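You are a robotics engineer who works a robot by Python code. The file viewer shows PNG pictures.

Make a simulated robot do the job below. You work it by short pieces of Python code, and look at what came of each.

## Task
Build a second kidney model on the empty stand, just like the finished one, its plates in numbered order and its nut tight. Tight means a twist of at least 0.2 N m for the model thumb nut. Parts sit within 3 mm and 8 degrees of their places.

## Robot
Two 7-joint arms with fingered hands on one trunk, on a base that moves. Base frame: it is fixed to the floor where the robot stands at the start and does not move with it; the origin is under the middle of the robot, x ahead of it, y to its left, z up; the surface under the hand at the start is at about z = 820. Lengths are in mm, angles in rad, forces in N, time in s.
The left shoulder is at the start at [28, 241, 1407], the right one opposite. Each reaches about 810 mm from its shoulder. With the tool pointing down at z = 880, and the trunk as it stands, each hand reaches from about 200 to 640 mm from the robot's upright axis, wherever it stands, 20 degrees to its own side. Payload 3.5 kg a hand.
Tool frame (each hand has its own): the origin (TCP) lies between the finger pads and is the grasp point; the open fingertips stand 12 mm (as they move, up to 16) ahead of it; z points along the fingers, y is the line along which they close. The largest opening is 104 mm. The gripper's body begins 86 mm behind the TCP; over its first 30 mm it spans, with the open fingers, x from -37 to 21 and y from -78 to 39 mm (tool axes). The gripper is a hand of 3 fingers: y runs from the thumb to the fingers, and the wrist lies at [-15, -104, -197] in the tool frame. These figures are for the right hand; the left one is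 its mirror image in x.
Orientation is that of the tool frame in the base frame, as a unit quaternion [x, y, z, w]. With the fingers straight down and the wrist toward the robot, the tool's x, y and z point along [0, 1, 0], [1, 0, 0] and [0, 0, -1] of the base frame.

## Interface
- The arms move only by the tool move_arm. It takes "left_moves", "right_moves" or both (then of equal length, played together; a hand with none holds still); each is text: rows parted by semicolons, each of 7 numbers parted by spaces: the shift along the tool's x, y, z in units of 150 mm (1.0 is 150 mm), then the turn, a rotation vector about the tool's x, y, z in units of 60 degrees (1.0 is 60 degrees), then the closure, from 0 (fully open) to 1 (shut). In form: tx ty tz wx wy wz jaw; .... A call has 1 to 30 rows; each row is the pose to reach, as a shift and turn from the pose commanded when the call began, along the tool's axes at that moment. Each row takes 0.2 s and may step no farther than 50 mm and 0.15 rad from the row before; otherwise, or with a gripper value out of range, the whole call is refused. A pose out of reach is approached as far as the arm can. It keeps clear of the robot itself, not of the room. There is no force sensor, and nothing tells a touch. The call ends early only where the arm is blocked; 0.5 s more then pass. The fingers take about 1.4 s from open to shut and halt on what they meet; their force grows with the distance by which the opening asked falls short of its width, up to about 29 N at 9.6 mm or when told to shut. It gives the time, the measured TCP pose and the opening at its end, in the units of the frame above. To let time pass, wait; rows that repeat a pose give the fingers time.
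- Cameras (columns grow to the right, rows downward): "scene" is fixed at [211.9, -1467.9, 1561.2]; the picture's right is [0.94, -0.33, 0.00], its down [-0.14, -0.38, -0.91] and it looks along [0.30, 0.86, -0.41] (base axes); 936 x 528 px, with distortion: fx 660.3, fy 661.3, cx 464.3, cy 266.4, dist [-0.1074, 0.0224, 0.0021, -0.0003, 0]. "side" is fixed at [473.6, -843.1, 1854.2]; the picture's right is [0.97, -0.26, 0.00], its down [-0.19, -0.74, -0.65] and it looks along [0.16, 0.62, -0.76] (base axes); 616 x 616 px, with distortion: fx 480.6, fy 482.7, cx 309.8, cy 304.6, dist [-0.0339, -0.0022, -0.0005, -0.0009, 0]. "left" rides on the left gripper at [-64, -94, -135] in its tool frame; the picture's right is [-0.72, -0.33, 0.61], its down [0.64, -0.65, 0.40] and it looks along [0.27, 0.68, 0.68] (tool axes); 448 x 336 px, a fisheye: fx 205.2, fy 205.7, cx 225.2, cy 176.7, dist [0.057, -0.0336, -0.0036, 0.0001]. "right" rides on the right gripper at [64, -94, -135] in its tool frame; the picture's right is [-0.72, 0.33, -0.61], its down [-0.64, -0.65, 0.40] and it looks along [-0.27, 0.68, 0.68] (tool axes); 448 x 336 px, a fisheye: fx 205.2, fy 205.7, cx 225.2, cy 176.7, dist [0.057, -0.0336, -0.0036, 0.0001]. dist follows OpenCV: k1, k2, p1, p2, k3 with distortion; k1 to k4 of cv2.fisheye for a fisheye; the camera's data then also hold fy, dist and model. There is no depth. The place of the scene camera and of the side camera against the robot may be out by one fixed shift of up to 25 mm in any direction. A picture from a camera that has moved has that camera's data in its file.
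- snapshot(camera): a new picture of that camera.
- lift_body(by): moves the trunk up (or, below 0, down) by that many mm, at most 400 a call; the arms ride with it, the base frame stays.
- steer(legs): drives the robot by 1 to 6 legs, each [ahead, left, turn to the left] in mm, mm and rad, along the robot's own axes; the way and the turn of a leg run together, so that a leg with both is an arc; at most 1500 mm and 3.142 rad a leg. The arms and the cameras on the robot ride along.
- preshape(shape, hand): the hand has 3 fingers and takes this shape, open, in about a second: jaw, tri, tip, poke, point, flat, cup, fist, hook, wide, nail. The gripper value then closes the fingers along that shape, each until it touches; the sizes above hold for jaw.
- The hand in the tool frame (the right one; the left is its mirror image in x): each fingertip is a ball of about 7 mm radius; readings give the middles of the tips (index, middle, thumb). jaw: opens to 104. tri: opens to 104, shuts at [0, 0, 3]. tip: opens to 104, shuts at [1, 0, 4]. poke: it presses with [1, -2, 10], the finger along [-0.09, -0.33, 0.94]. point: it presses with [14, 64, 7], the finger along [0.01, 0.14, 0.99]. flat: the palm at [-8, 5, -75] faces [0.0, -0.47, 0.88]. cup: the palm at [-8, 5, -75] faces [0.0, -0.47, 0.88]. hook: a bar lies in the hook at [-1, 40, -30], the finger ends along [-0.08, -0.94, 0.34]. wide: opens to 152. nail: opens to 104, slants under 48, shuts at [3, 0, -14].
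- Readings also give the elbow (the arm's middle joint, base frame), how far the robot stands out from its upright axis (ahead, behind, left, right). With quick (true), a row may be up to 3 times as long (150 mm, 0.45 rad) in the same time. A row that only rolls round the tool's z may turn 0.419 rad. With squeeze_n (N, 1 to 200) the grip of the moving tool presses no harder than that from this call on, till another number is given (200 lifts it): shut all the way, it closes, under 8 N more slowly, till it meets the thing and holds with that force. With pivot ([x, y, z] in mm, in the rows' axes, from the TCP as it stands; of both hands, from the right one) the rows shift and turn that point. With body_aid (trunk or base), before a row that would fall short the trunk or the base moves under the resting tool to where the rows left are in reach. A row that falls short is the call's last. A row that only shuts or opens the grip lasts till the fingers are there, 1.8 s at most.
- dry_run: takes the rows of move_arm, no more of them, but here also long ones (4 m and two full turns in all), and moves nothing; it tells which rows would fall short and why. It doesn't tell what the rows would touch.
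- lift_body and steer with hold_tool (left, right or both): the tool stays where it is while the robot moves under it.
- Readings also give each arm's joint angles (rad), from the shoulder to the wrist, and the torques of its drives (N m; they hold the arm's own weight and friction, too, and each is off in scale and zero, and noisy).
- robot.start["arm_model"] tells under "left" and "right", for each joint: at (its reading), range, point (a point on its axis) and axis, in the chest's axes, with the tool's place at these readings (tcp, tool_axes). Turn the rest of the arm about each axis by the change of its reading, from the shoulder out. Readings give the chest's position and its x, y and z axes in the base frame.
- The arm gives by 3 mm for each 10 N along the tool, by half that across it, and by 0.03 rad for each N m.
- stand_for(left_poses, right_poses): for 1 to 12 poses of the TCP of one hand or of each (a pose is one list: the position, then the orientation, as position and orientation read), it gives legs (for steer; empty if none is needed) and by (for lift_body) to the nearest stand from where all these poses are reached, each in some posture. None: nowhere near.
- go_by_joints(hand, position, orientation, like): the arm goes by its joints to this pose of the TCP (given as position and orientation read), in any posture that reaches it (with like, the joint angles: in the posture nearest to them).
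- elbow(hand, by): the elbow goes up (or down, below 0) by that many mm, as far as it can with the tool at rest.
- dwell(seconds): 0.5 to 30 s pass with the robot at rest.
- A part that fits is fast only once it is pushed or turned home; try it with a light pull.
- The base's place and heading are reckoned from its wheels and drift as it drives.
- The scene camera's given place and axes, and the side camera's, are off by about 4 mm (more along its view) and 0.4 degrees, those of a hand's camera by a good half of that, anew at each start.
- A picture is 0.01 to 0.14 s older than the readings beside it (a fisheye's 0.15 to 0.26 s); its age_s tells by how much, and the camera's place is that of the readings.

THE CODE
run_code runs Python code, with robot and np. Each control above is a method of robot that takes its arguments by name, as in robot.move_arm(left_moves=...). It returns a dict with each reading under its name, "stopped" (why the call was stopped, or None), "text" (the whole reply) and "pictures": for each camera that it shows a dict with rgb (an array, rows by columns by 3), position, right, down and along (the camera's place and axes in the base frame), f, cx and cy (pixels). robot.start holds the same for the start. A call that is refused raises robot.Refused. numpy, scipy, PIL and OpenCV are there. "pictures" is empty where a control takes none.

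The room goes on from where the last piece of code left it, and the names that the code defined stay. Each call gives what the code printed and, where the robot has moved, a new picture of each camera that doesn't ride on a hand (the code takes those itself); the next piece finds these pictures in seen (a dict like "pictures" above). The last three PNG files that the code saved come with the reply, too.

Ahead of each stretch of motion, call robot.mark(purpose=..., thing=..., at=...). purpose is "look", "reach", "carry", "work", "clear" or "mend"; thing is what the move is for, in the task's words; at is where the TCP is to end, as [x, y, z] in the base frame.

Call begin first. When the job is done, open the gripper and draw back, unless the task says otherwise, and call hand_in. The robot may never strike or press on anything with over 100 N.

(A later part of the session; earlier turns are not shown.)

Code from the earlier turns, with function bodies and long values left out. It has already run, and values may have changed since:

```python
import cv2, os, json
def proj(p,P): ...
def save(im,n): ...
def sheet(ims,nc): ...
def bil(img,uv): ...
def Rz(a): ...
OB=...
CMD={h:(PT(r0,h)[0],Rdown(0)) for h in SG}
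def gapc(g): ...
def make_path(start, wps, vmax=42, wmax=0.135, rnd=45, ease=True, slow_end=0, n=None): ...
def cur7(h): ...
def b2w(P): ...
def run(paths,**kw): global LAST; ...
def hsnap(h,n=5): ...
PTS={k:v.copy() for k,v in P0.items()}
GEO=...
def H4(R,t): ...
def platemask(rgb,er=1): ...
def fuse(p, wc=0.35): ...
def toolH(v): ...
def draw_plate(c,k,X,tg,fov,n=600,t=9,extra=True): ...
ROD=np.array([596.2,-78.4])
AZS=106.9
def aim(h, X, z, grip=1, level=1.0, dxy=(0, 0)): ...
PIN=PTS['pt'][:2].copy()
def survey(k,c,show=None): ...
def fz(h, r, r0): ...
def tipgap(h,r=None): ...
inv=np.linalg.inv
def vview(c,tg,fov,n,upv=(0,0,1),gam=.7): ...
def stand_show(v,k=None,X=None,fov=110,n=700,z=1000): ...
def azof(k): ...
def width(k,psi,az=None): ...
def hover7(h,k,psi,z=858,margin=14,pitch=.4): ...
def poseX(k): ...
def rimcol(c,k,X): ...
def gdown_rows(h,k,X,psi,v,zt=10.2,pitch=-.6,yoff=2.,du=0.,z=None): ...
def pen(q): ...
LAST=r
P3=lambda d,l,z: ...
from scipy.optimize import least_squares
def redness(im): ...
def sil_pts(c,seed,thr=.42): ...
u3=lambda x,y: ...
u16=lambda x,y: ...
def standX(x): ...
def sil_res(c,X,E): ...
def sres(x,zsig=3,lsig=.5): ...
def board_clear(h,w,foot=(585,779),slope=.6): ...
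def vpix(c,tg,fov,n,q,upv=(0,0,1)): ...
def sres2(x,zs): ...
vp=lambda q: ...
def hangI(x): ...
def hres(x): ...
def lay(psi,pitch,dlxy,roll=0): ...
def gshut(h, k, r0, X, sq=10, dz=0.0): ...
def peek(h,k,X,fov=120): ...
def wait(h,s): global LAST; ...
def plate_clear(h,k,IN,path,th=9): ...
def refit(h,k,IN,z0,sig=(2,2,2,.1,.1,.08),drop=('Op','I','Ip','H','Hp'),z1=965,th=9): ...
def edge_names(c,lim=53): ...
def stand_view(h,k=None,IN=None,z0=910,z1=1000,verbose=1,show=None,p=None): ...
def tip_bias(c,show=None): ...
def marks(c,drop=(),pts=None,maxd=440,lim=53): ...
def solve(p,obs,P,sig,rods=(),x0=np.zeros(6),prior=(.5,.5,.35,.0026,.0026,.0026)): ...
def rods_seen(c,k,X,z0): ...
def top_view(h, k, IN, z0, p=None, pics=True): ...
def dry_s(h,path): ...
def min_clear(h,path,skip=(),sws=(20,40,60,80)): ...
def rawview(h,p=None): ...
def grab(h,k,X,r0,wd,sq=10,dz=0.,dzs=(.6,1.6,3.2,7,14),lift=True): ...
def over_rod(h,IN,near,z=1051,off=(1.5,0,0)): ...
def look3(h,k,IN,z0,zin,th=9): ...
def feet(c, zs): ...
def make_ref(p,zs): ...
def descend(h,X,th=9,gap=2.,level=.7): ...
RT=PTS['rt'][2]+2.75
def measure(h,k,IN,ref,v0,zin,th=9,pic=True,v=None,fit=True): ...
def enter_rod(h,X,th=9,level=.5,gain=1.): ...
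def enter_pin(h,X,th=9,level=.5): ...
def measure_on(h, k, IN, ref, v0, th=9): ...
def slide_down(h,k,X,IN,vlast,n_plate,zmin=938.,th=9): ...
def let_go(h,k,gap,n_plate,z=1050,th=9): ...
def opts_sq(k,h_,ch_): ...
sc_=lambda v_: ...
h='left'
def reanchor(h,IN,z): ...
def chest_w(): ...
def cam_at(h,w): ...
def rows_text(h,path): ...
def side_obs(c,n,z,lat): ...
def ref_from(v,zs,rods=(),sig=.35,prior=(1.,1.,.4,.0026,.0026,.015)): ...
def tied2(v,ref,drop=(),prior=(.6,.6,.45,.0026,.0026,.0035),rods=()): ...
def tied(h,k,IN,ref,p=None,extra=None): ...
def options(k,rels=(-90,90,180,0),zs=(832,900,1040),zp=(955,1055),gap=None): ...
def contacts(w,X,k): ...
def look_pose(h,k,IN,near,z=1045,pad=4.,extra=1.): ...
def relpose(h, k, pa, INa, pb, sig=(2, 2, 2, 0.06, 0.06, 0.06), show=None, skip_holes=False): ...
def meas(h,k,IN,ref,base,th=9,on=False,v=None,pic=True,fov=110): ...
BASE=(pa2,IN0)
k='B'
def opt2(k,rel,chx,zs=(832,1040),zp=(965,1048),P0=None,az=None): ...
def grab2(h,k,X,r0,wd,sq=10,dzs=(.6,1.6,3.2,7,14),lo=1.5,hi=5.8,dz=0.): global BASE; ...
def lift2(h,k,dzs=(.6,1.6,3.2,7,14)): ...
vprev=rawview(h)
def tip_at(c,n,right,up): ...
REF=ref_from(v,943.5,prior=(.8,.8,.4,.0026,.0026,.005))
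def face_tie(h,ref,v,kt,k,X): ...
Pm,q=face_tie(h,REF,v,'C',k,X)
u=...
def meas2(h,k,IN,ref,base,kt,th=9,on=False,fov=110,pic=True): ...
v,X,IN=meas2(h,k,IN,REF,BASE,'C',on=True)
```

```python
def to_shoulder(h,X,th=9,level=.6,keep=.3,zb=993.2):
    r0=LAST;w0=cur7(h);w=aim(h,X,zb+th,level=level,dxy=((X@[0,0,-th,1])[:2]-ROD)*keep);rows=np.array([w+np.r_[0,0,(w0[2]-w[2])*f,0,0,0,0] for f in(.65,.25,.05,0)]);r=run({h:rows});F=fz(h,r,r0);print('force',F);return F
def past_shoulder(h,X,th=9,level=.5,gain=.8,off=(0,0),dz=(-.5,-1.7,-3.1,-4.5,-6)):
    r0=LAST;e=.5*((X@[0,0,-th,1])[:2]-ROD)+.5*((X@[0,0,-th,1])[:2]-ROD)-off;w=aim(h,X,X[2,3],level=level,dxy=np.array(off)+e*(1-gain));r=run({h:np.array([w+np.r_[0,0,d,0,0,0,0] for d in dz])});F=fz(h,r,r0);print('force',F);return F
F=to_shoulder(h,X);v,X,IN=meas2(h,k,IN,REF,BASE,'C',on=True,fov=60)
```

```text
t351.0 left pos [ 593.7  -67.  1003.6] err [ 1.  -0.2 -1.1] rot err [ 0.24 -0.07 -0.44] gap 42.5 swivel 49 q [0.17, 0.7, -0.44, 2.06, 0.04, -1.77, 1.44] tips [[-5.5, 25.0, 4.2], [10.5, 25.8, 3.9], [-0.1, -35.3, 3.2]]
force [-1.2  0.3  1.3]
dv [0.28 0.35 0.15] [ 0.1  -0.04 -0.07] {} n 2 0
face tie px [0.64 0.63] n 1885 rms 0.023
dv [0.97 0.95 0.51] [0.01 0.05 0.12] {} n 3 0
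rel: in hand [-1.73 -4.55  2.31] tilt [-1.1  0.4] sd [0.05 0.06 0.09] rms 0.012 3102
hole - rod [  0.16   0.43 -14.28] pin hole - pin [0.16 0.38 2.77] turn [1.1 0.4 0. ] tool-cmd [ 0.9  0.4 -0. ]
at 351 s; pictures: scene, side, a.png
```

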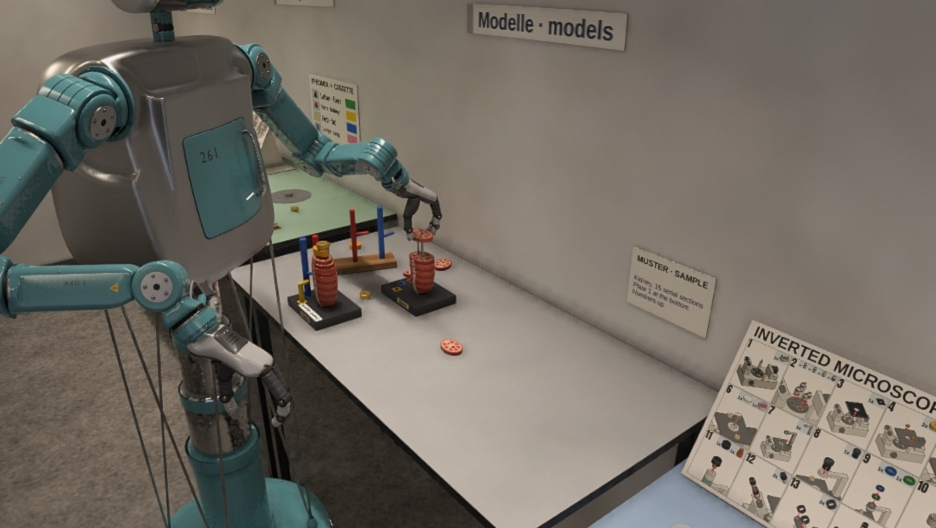

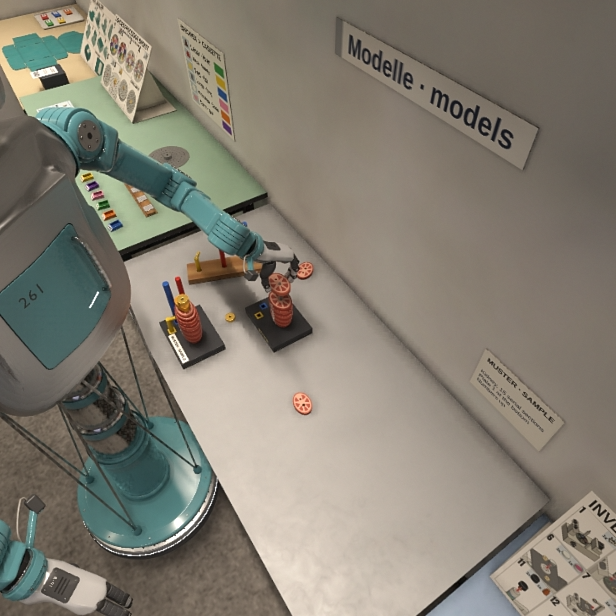

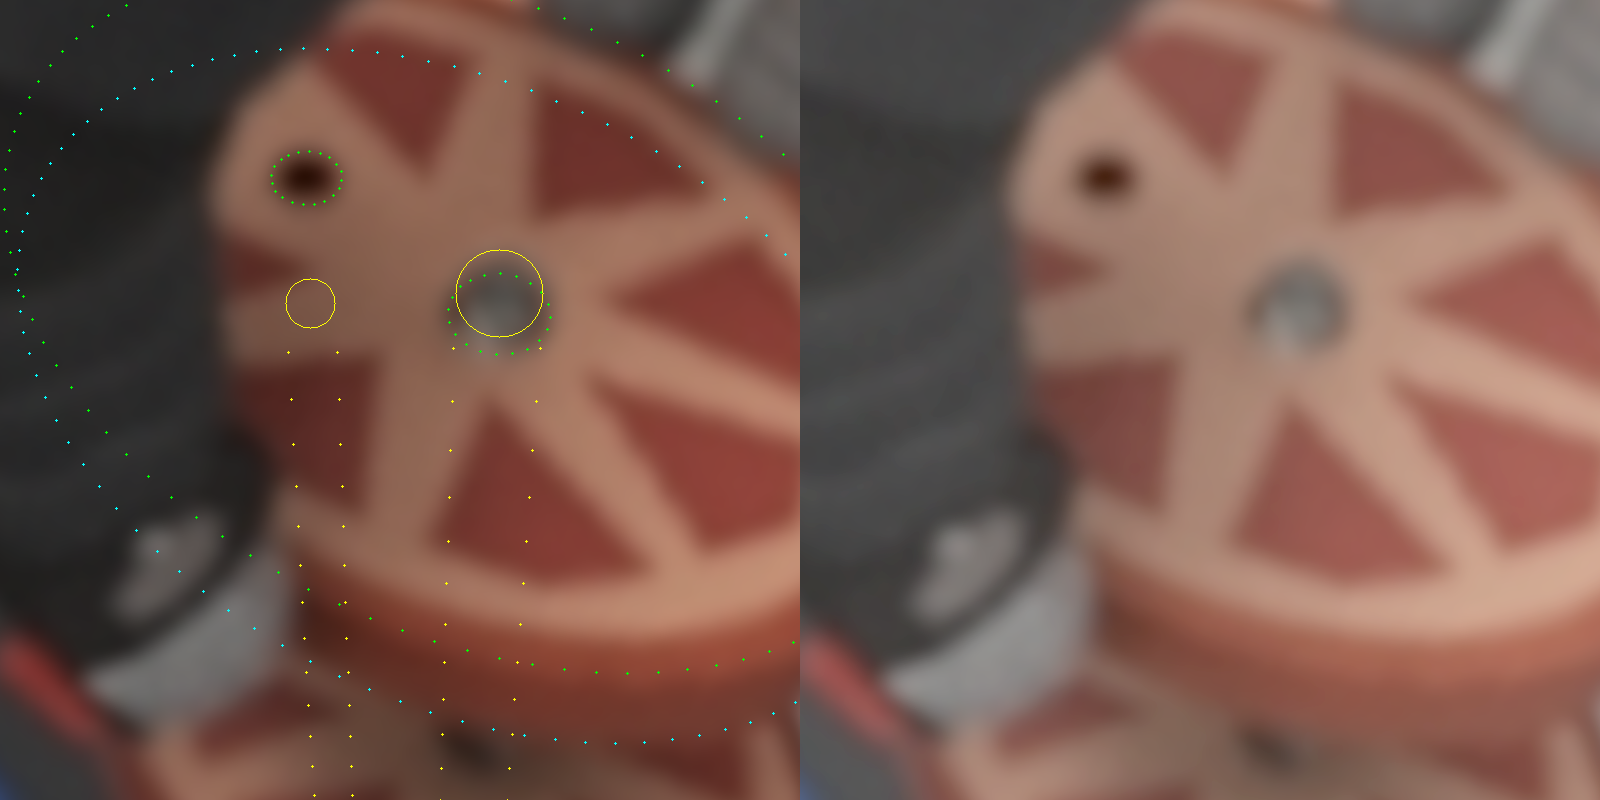

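```python
F=past_shoulder(h,X,gain=1.);v,X,IN=meas2(h,k,IN,REF,BASE,'C',on=True,fov=60)
```

```text
t352.2 left pos [593.6 -66.3 999. ] err [1.2 0.8 0.3] rot err [-0.13 -0.2  -0.23] gap 42.5 swivel 49 q [0.15, 0.7, -0.44, 2.06, 0.04, -1.74, 1.45] tips [[-5.5, 25.0, 4.2], [10.5, 25.8, 3.9], [-0.1, -35.3, 3.2]]
force [0.8 0.2 0.2]
dv [ 0.05 -0.04  0.02] [ 0.   -0.01  0.02] {} n 2 0
face tie px [0.65 0.3 ] n 1596 rms 0.021
dv [0.42 0.65 0.25] [-0.11  0.03  0.15] {} n 3 0
rel: in hand [-1.78 -4.47  2.26] tilt [-1.6  0.4] sd [0.05 0.06 0.09] rms 0.023 3093
hole - rod [ -0.06   0.43 -19.62] pin hole - pin [-0.03  0.39 -2.7 ] turn [ 0.7  0.2 -0. ] tool-cmd [0.8 0.8 0.6]
at 352 s; pictures: scene, side, a.png
```

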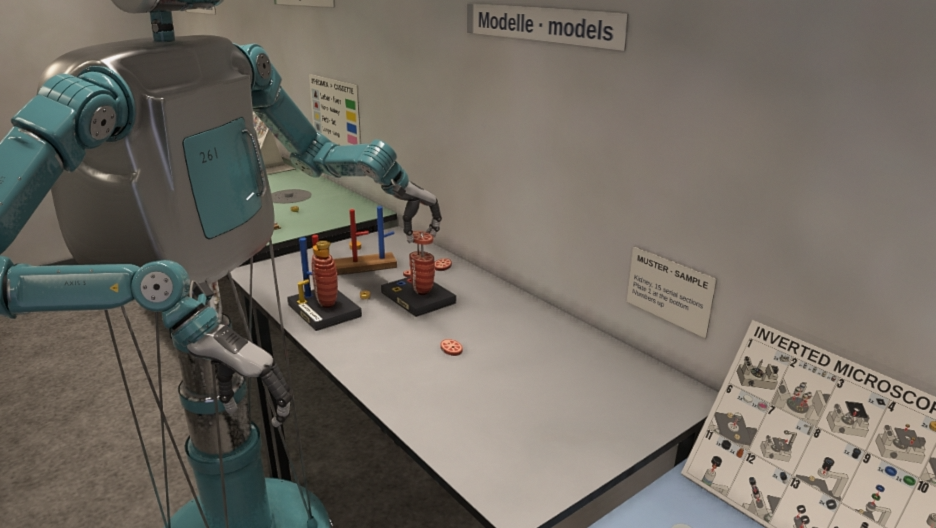

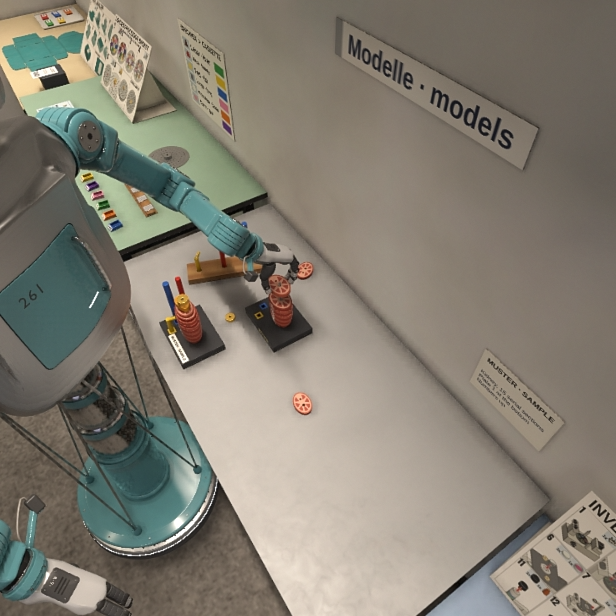

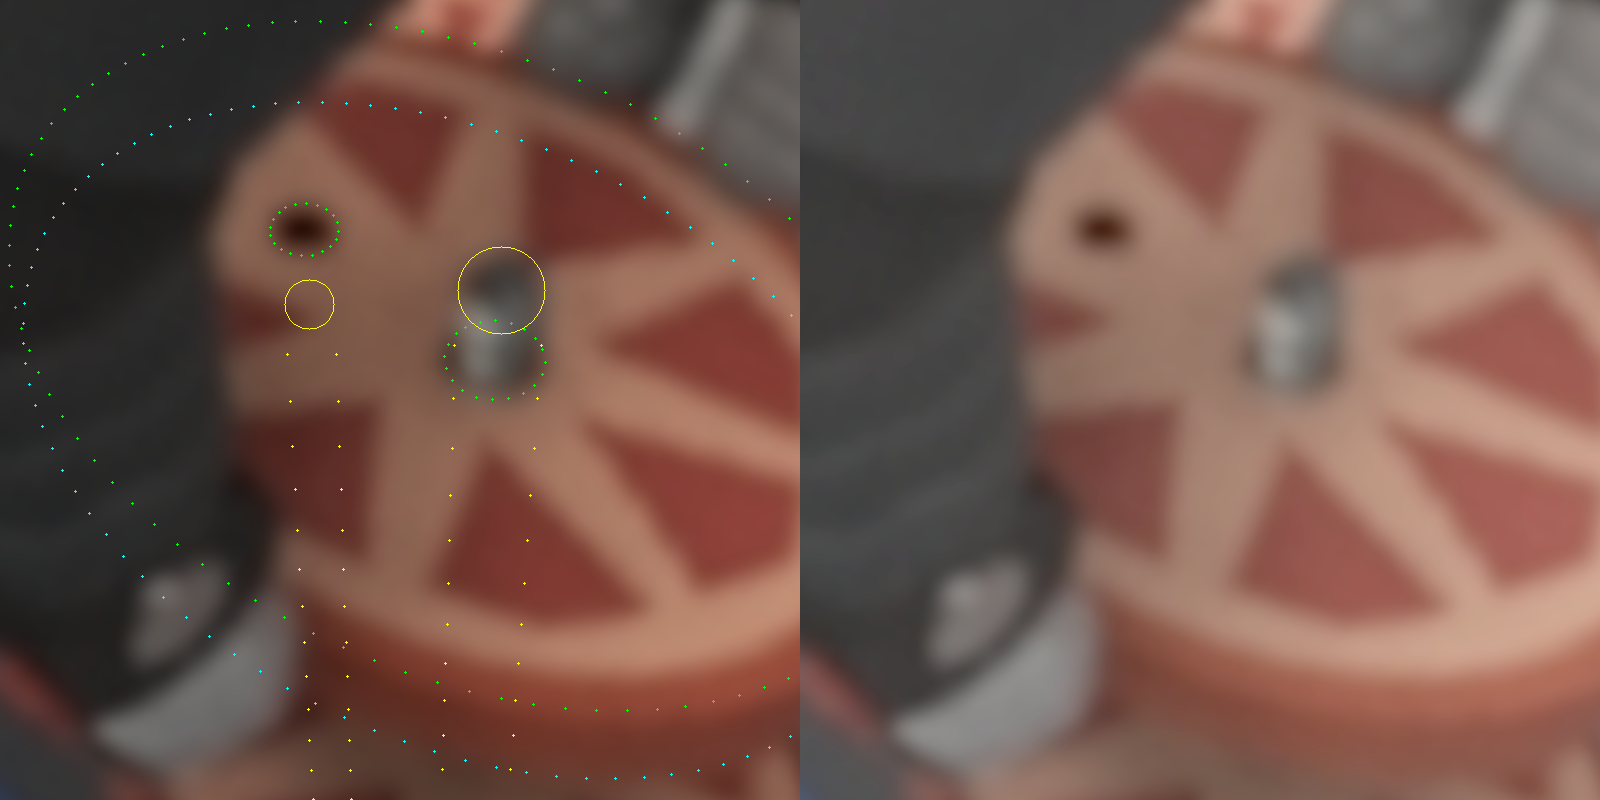

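```python
ok=slide_down(h,k,X,IN,v,12)
if ok: p12=let_go(h,k,64,12,z=1035)
OB['stack']=((*ROD,850),(*ROD,917),37)
k='D';print(PTS[k],azof(k),GEO[k]);options(k,rels=(90,95,180))
```

```text
t353.5 left pos [592.5 -66.9 955. ] err [ 0.1  0.2 -0.7] rot err [-0.13 -0.2  -0.33] gap 40.5 swivel 49 q [0.11, 0.66, -0.47, 1.94, -0.03, -1.61, 1.48] tips [[-5.2, 24.2, 3.9], [11.1, 25.4, 3.1], [0.9, -33.0, 3.4]]
force [ 2.5  0.3 -2.6] slip (array([-0.14, -0.1 ]), np.float64(0.88))
t355.9 left pos [ 591.6  -67.7 1035.7] err [-0.8 -0.6  0.7] rot err [ 0.    0.   -0.23] gap 67.4 swivel 48 q [0.21, 0.71, -0.41, 2.13, 0.09, -1.86, 1.4] tips [[-5.9, 39.1, 6.2], [10.6, 39.6, 3.8], [0.4, -41.6, 2.4]]
[712.282 119.169 829.626] -127.84763579112247 (66, 47, 5.3, 0)
 yaw -38 832 d [558.] mar [0.75 0.75 0.75] cl [23. 27. 32.] tors [192. 215. 235.] q7 -1.04 hand 22 wall
 yaw -38 900 d [517.] mar [1.04 1.1  1.09] cl [73. 80. 88.] tors [199. 233. 262.] q7 -0.70 hand 22 wall
 yaw -38 1040 d [453.] mar [0.72 0.92 0.72] cl [123. 120. 116.] tors [229. 266. 294.] q7 -0.38 hand 22 wall
 yaw -162 955 d [529.] mar [0.06 0.23 0.42] cl [127. 122. 117.] tors [182. 211. 233.] q7 -2.13 hand 79 wall
 yaw -162 1055 d [493.] mar [-0.13  0.1   0.31] cl [123. 118. 113.] tors [205. 238. 261.] q7 -1.89 hand 79 wall

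 yaw -33 832 d [552.] mar [0.82 0.82 0.82] cl [19. 23. 29.] tors [188. 213. 236.] q7 -0.86 hand 20 wall
 yaw -33 900 d [510.] mar [1.02 1.07 1.06] cl [71. 78. 86.] tors [196. 231. 262.] q7 -0.55 hand 20 wall
 yaw -33 1040 d [445.] mar [0.73 0.9  0.7 ] cl [130. 127. 123.] tors [226. 264. 293.] q7 -0.25 hand 20 wall
 yaw -157 955 d [526.] mar [0.09 0.27 0.46] cl [126. 121. 116.] tors [183. 214. 236.] q7 -2.05 hand 78 wall
 yaw -157 1055 d [489.] mar [-0.09  0.14  0.36] cl [122. 117. 113.] tors [206. 240. 263.] q7 -1.82 hand 78 wall

 yaw 52 832 d [534.] mar [0.87 0.86 0.89] cl [85. 85. 89.] tors [159. 192. 219.] q7 1.70 hand 11 wall
 yaw 52 900 d [491.] mar [0.63 0.64 0.69] cl [105. 113. 124.] tors [174. 217. 249.] q7 1.65 hand 11 wall
 yaw 52 1040 d [423.] mar [0.23 0.28 0.39] cl [128. 153. 147.] tors [209. 256. 288.] q7 1.56 hand 11 wall
 yaw -72 955 d [416.] mar [0.76 0.76 0.76] cl [123. 136. 163.] tors [176. 230. 234.] q7 -0.56 hand 99 stand
 yaw -72 1055 d [368.] mar [0.54 0.54 0.54] cl [131. 175. 194.] tors [202. 232. 232.] q7 -0.37 hand 167 wall
at 356 s; pictures: scene, side, a.png
```

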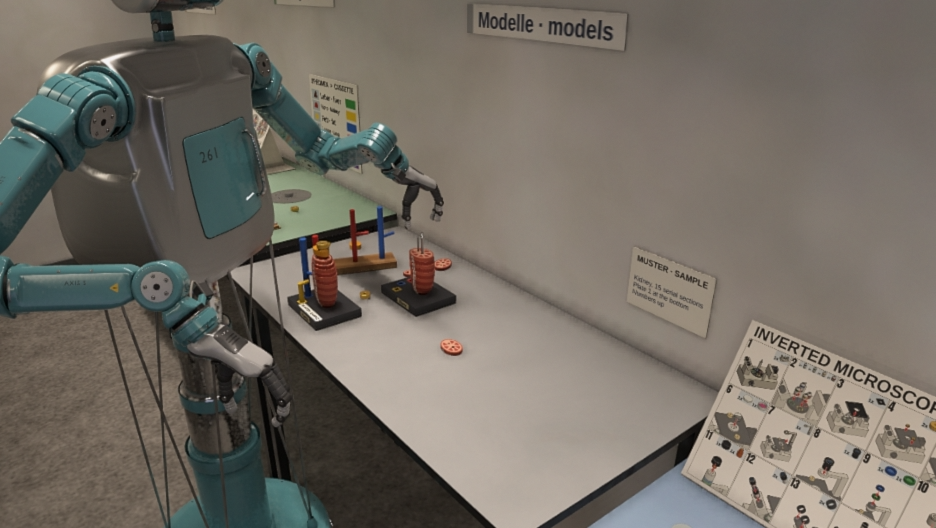

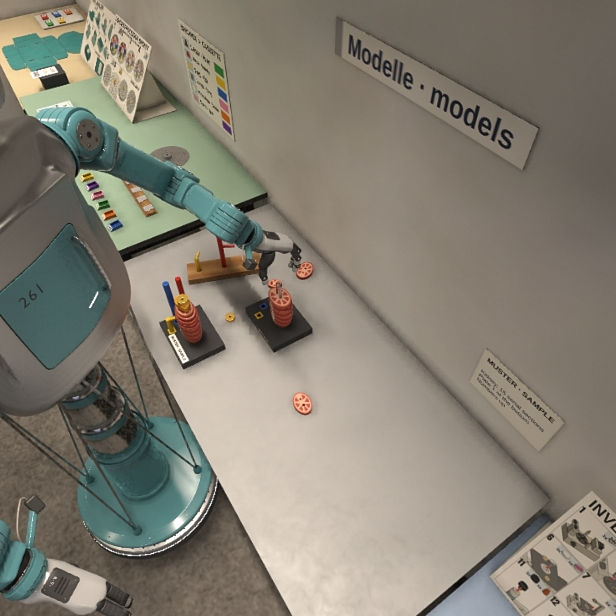

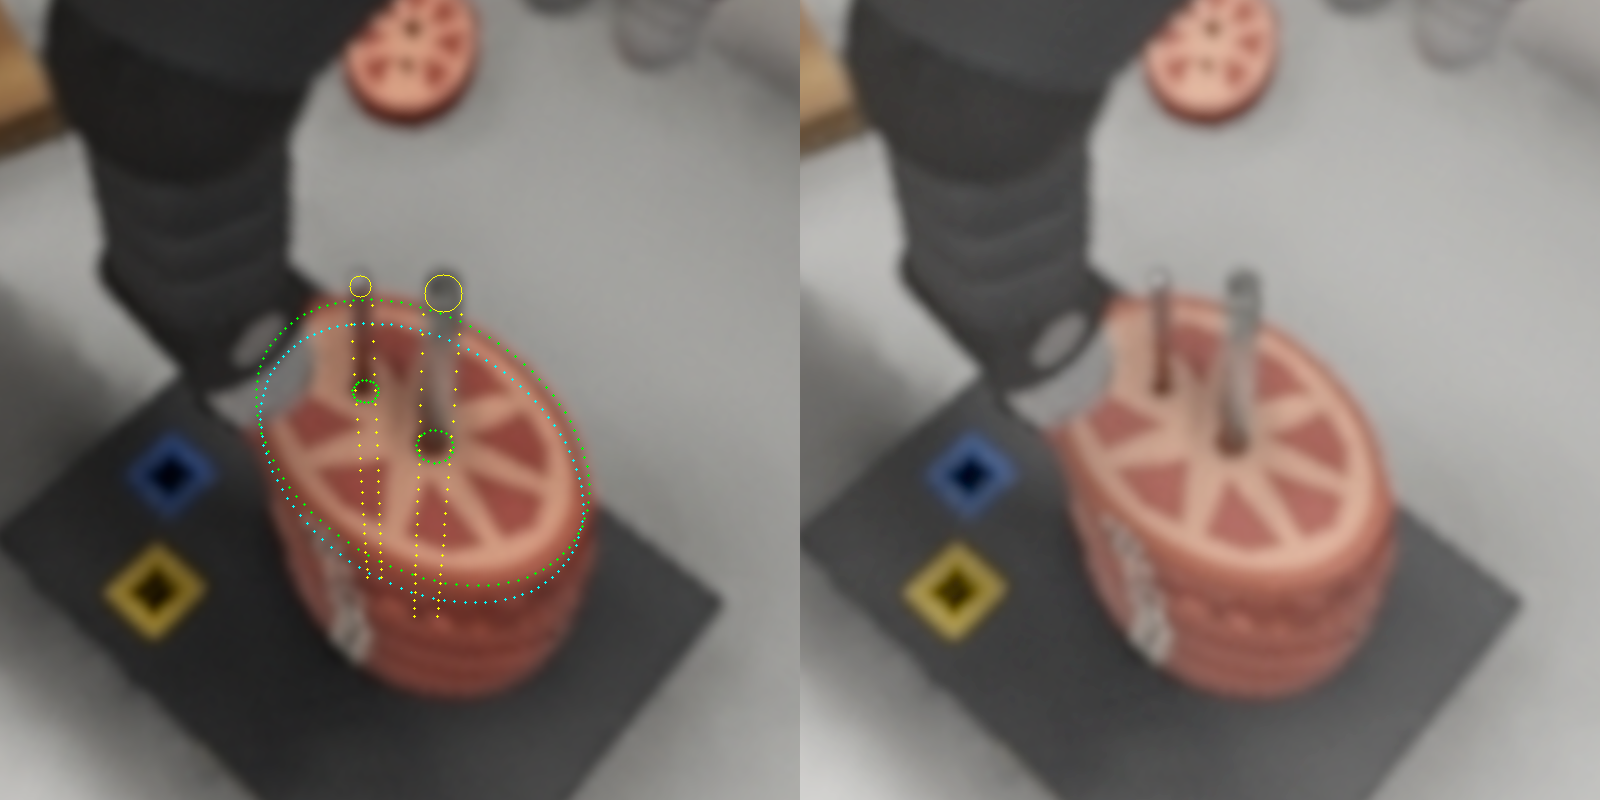

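```python
psi=azof(k)+90;HL=hover7(h,k,psi,z=854,margin=13,pitch=-.6);w0=cur7(h);print(HL)
path=make_path(w0,[[680,70,1030,-25,0,-.6,HL[6]],[*HL[:2],940,*HL[3:]],HL],slow_end=4);print(len(path),d:=dry_s(h,path));m=min_clear(h,path)
if m>15 and d.startswith('every'):
    robot.mark(purpose='reach',thing='plate 13',at=[float(x) for x in (*HL[:2],831.5)])
    r=run({h:path});v=rawview(h);print(toolH(v)[:3,3]-b2w(CMD[h][0]))
    save(sheet([draw_plate(v['c'],k,poseX(k),PTS[k],130,700,extra=False),vview(v['c'],PTS[k],130,700)],2),'a.png');save(cv2.resize(v['p']['rgb'],None,fx=2,fy=2,interpolation=cv2.INTER_CUBIC),'b.png')
```

```text
[698.97  124.267 854.    -37.377   0.     -0.6     0.423]
14 every row is in reach
hand 24 wall at row 10; arm 33 at row 13; torso 180
t359.2 left pos [700.2 125.8 852.5] err [ 1.2  1.5 -1.5] rot err [ 0.11 -0.03  0.1 ] gap 62.4 swivel 80 q [0.09, 0.91, -0.28, 0.92, 1.69, -0.52, -0.91] tips [[-6.2, 37.3, 4.9], [11.0, 37.5, 3.9], [-1.1, -37.9, 3.5]]
[ 0.568  0.306 -0.487]
at 359 s; pictures: scene, side, a.png, b.png
```

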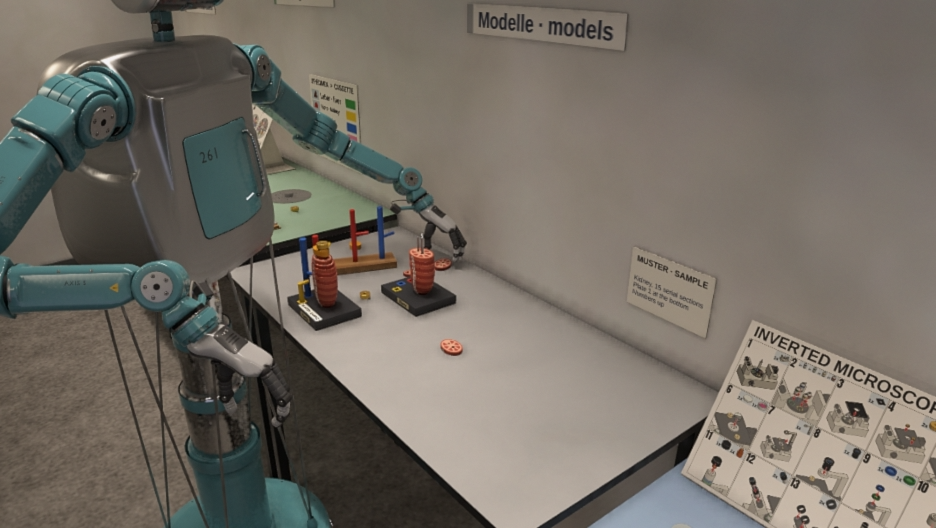

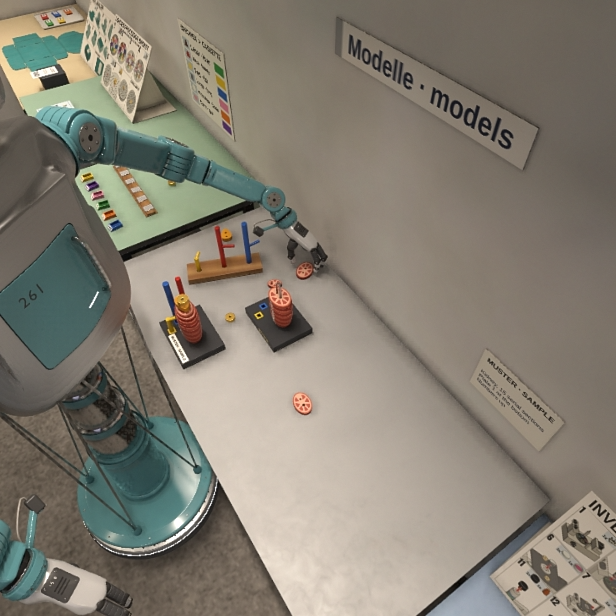

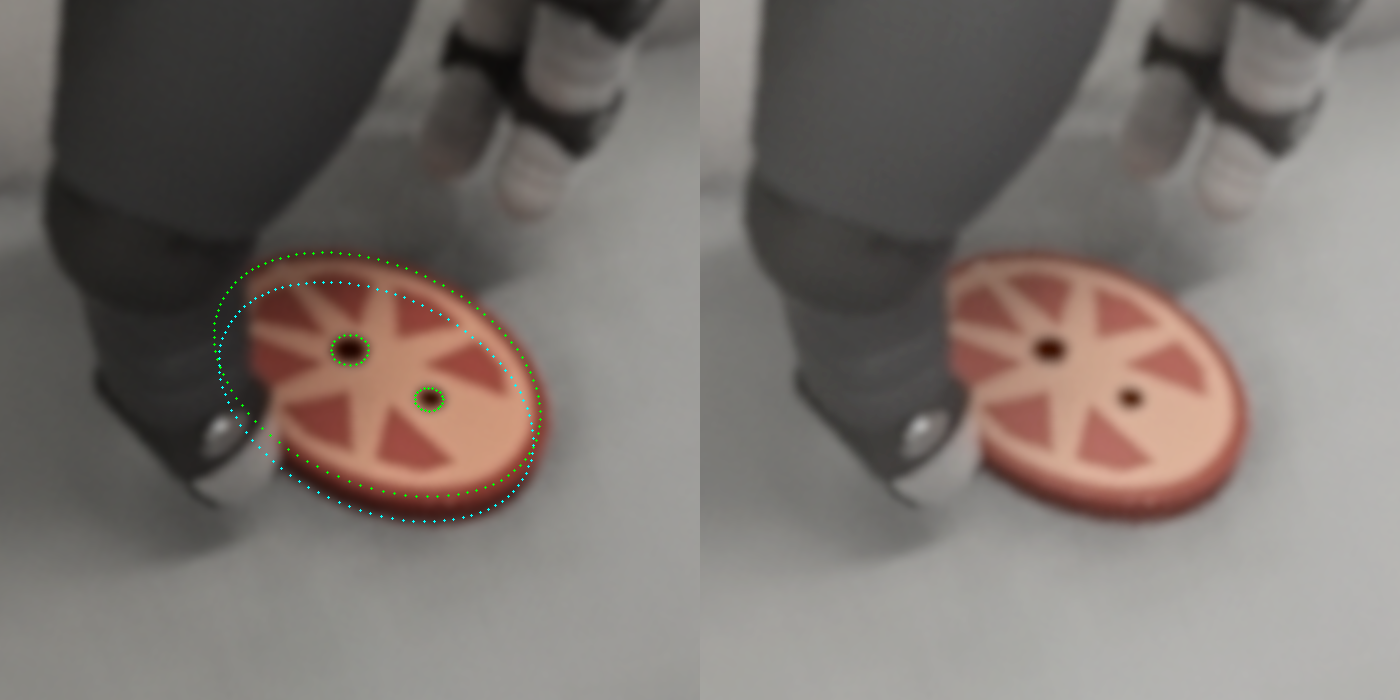

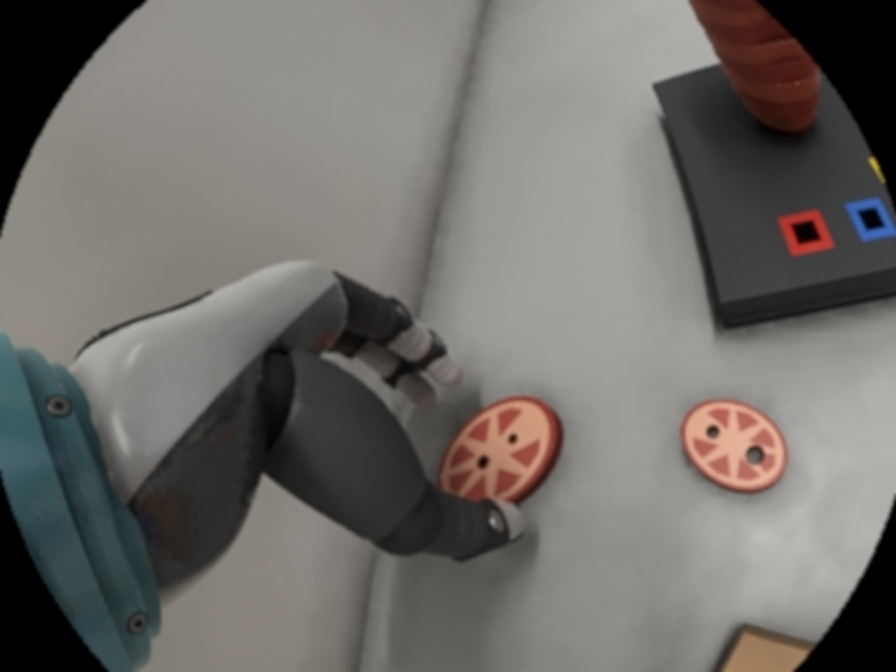

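```python
vD_hover=v;g0=GEO[k];sh=[];X=survey(k,v['c'],sh);save(sheet(sh,2),'b.png');print(rimcol(v['c'],k,X))
psi=np.degrees(np.arctan2(X[1,0],X[0,0]))+90;print(psi,width(k,psi))
rows=gdown_rows(h,k,X,psi,v,zt=9.9,du=-.4);rows[:,6]=gapc(width(k,psi)+11);print(rows.round(2));m=min_clear(h,rows);print(d:=dry_s(h,rows));ct_=contacts(rows[-1],X,k);print(ct_);wd=(ct_[0][0]+ct_[1][0])/2-ct_[2][0]-14
if abs(GEO[k][1]-g0[1])<2 and m>10 and d.startswith('every'):
    r0=LAST;r=run({h:rows});print('force',fz(h,r,r0),wd);p=peek(h,k,X)
```

```text
D spacing 18.13 az -126.6 [712.26 119.13 829.65] size [67.7 48.4  5.   0. ] err 0.34 n 53
(array([64., 27., 22.], dtype=float32), np.float32(0.42), np.float32(0.35), 4.5)
-36.55217564232838 48.42842204309188
[[700.55 123.23 847.53 -38.08   0.    -0.6    0.43]
 [700.55 123.23 840.89 -38.08   0.    -0.6    0.43]
 [700.55 123.23 834.39 -38.08   0.    -0.6    0.43]
 [700.55 123.23 831.89 -38.08   0.    -0.6    0.43]
 [700.55 123.23 830.89 -38.08   0.    -0.6    0.43]]
hand 23 wall at row 0; arm 19 at row 4; torso 233
every row is in reach
[(np.float64(29.0), np.float64(-7.0)), (np.float64(28.4), np.float64(12.0)), (np.float64(-33.0), np.float64(-2.0))]
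t360.6 left pos [700.9 122.5 832.8] err [ 0.3 -0.7  1.9] rot err [ 0.21  0.01 -0.07] gap 61.0 swivel 73 q [0.17, 0.82, -0.26, 0.76, 1.72, -0.57, -1.09] tips [[-6.2, 36.8, 4.8], [10.0, 36.1, 3.6], [-1.1, -37.9, 3.5]]
force [0.2 0.1 2.7] 47.7
at 361 s; pictures: scene, side, b.png, a.png
```

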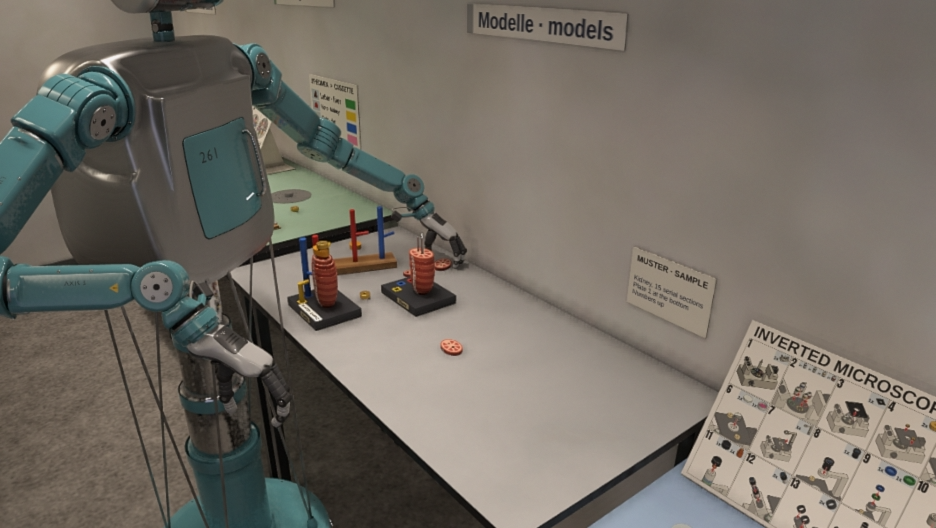

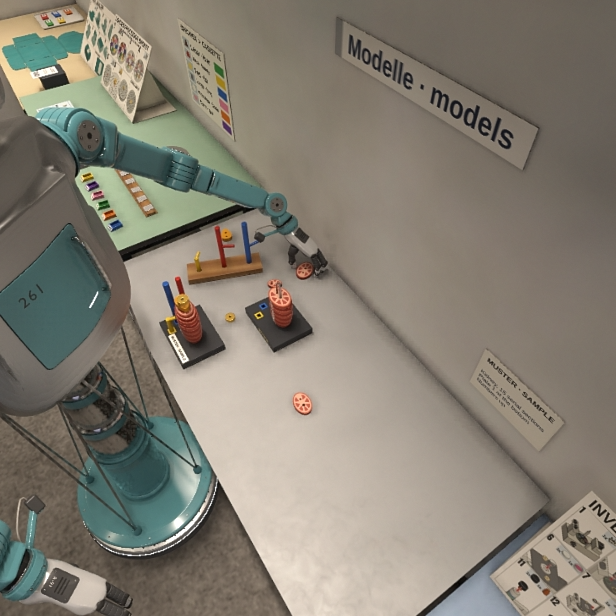

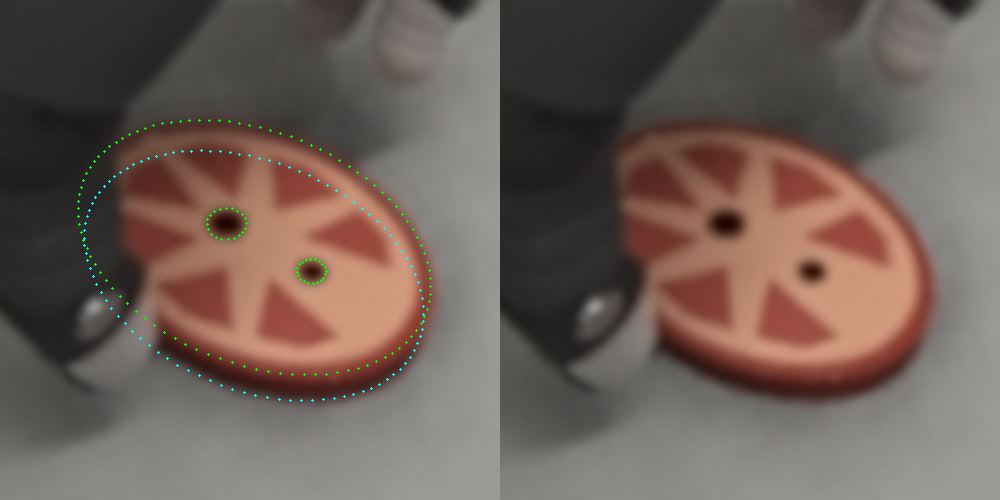

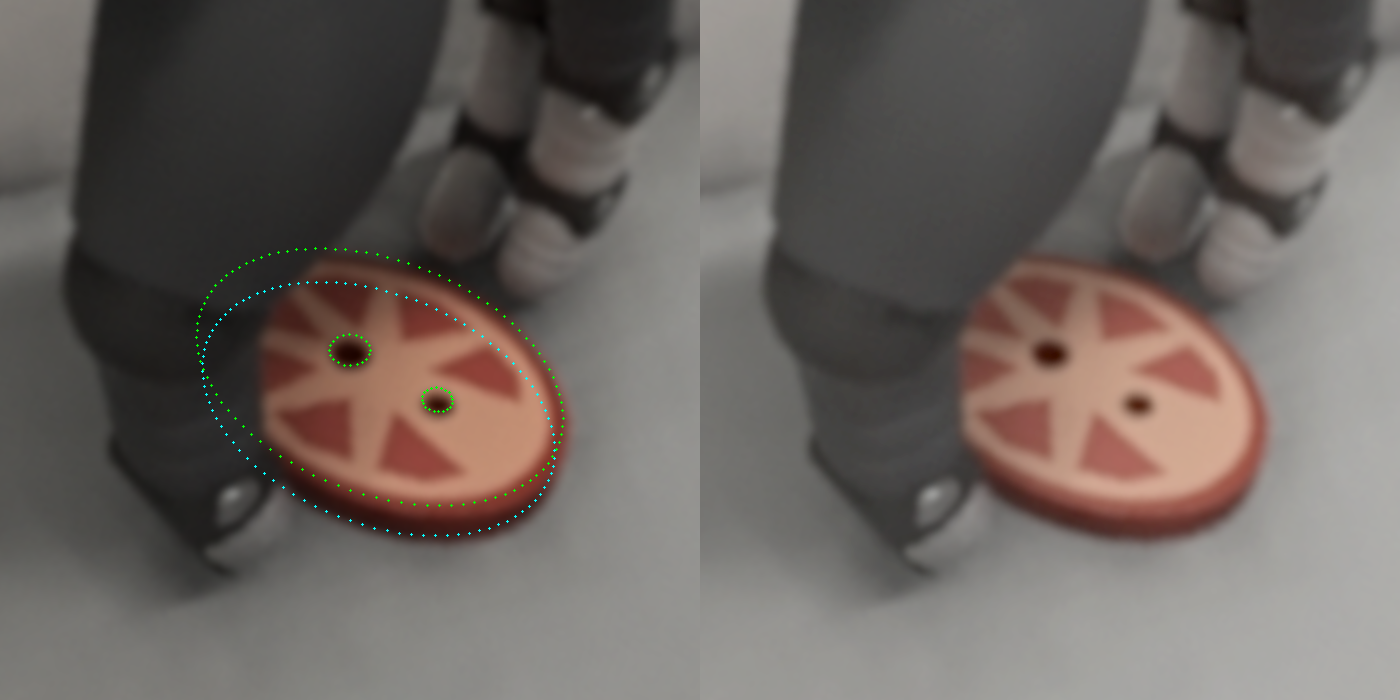

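```python
IN,ok=grab2(h,k,X,r0,wd)
```

```text
t361.5 left pos [699.3 124.6 831.4] err [-1.3  1.4  0.5] rot err [ 0.26  0.17 -0.07] gap 44.6 swivel 73 q [0.17, 0.82, -0.26, 0.76, 1.72, -0.57, -1.09] tips [[-6.2, 26.9, 5.6], [11.2, 25.7, 3.5], [0.0, -35.1, 2.1]]
t 362.5 opening 39.7 tip gap 44.6 [[-6.1, 23.9, 3.5], [10.9, 24.2, 3.9], [-0.2, -34.5, 3.2]]
force [-1.7  1.1  4.6] sink 3.1
shift [ 0.48 -3.57  0.19] +- [0.09 0.14 0.2 ] turn [0.   0.   1.25] +- [0.   0.   0.13] rms [(1923, 0.27)]
in hand [ 5.59 -4.71  1.76] yaw -86.8 tilt [-0.   0.6] | tips from rim [4.4, 5.7, 5.9] above top [-1.4 -1.8 -1.7] holes px [[228.58, 228.95], [244.28, 215.51]]
t363.9 left pos [699.9 123.  842.9] err [-0.7 -0.2 -2. ] rot err [ 0.26 -0.09 -0.07] gap 39.5 swivel 77 q [0.12, 0.87, -0.27, 0.86, 1.7, -0.55, -0.99] tips [[-6.1, 23.9, 3.5], [10.9, 24.2, 3.9], [-0.2, -34.5, 3.2]]
rel: in hand [ 5.61 -4.67  1.77] tilt [0.1 0.6] sd [0.04 0.06 0.08] rms 0.006 3217
tips moved [0. 0. 0.] OK
at 364 s; pictures: scene, side, a.png
```

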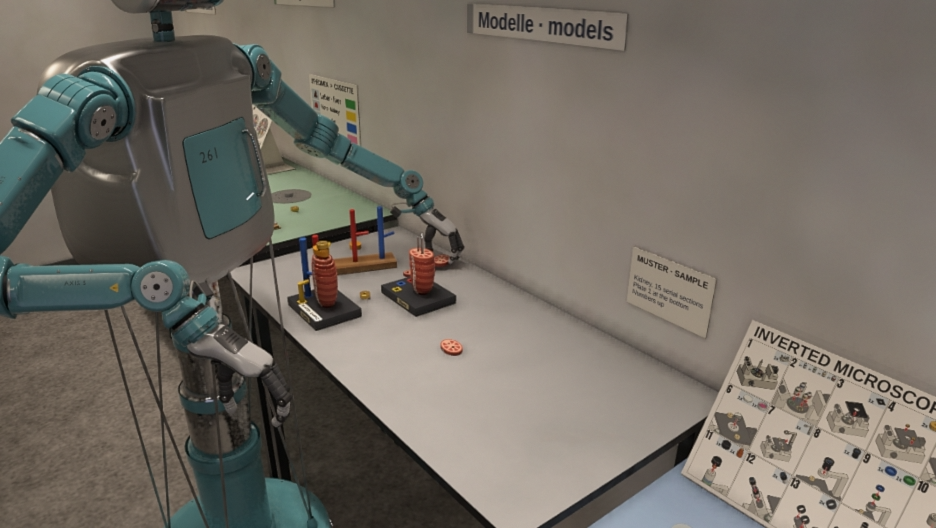

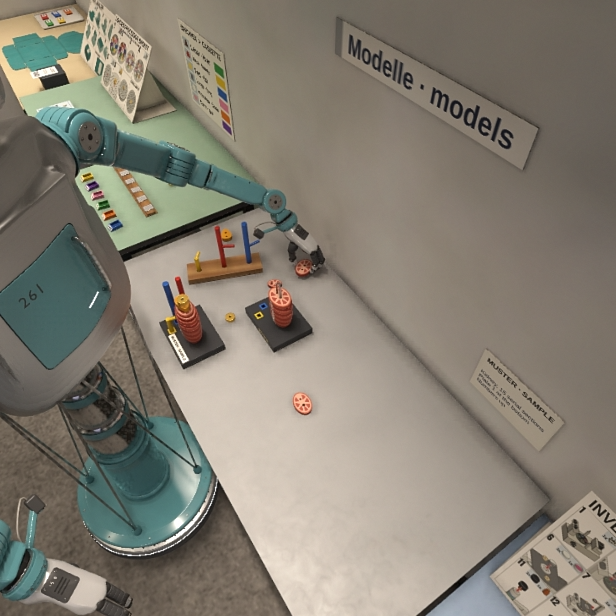

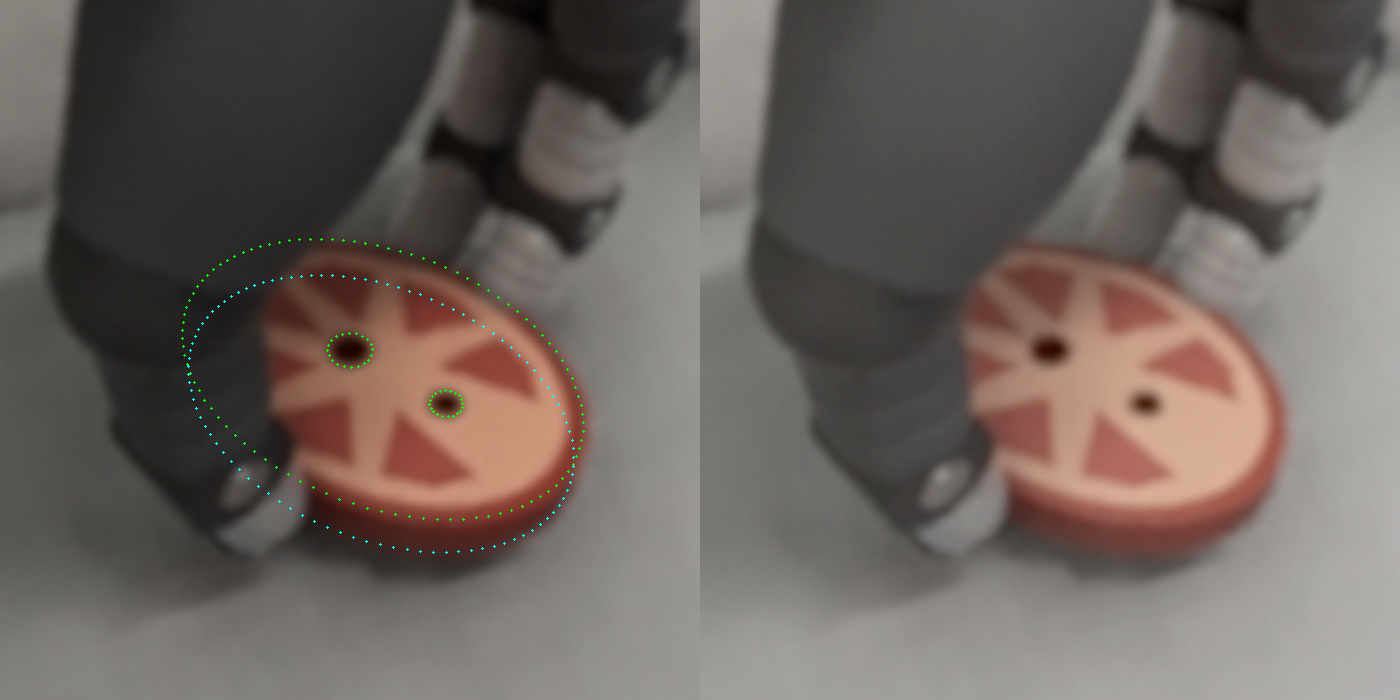

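```python
def carry(h,k,IN,near,wps,z=1047,zs=None,slow=6,wmax=.125,lim=18):
    global vprev
    vprev=rawview(h);tg=look_pose(h,k,IN,near,z=z);print(tg.round(1));w0=cur7(h)
    path=make_path(w0,list(wps)+[tg],vmax=36,wmax=wmax,slow_end=slow);d=dry_s(h,path);print(len(path),d);m=min_clear(h,path);pc=plate_clear(h,k,IN,path,14 if k=='ad' else 9);print(pc)
    return path,(m>lim and d.startswith('every') and len(path)<=30 and min(int(x[:-3]) for x in pc)>15)
def first_look(h,k,IN,zs):
    print(tipgap(h));p=fuse(hsnap(h));IN=relpose(h,k,*BASE,p)
    v=top_view(h,k,IN,zs+8,p=p);X=toolH(v)@IN;print(v['obs'].keys());save(sheet([stand_show(v,k,X,90,800,990),vview(v['c'],np.r_[(ROD+PIN)/2,990],90,800),np.vstack(v['sh'])],3)[:,:1900],'a.png');return v,X,IN
w0=cur7(h);path,ok=carry(h,k,IN,-163,[[w0[0]-3,w0[1]-2,950,w0[3]-3,0,-.6,1],[615,30,1045,-100,0,-.3,1]])
if ok: r=run({h:path});v,X,IN=first_look(h,k,IN,952.5)
```

```text
offset 15.0
[ 574.9  -77.7 1048.8 -164.9    0.1   -0.6    1. ]
24 every row is in reach
hand 24 wall at row 0; arm 37 at row 0; torso 247
['27tab', '44wal', '46wal', '53wal', '65wal', '76wal', '88wal', '101wal', '100pin', '91pin', '82pin', '75pin', '67pin', '58pin', '48rod', '38rod', '31rod', '28rod', '29rod', '29rod', '29rod', '29rod', '30rod', '30rod']
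t369.0 left pos [ 574.5  -77.8 1047.7] err [-0.4 -0.1 -1.1] rot err [-0.16 -0.16 -0.2 ] gap 39.2 swivel 66 q [0.81, 0.86, -0.78, 1.36, 1.68, -1.84, -1.91] tips [[-6.1, 23.9, 3.5], [10.9, 24.2, 3.9], [1.3, -33.0, 3.1]]
43.0
rel: in hand [ 5.91 -4.4   2.02] tilt [0.3 0.8] sd [0.05 0.07 0.11] rms 0.020 3176
rt [-0.92 -0.3 ] misfit 0.18 
pt [-1.46 -4.51] misfit 0.32 
dv [-0.75  0.14  0.08] [0.04 0.02 0.1 ] {'Gp': [0.2, 0.4]} n 7 1
dict_keys(['G', 'Gp', 'nut', 'ys', 'bs', 'rs', 'rt'])
at 369 s; pictures: scene, side, a.png
```

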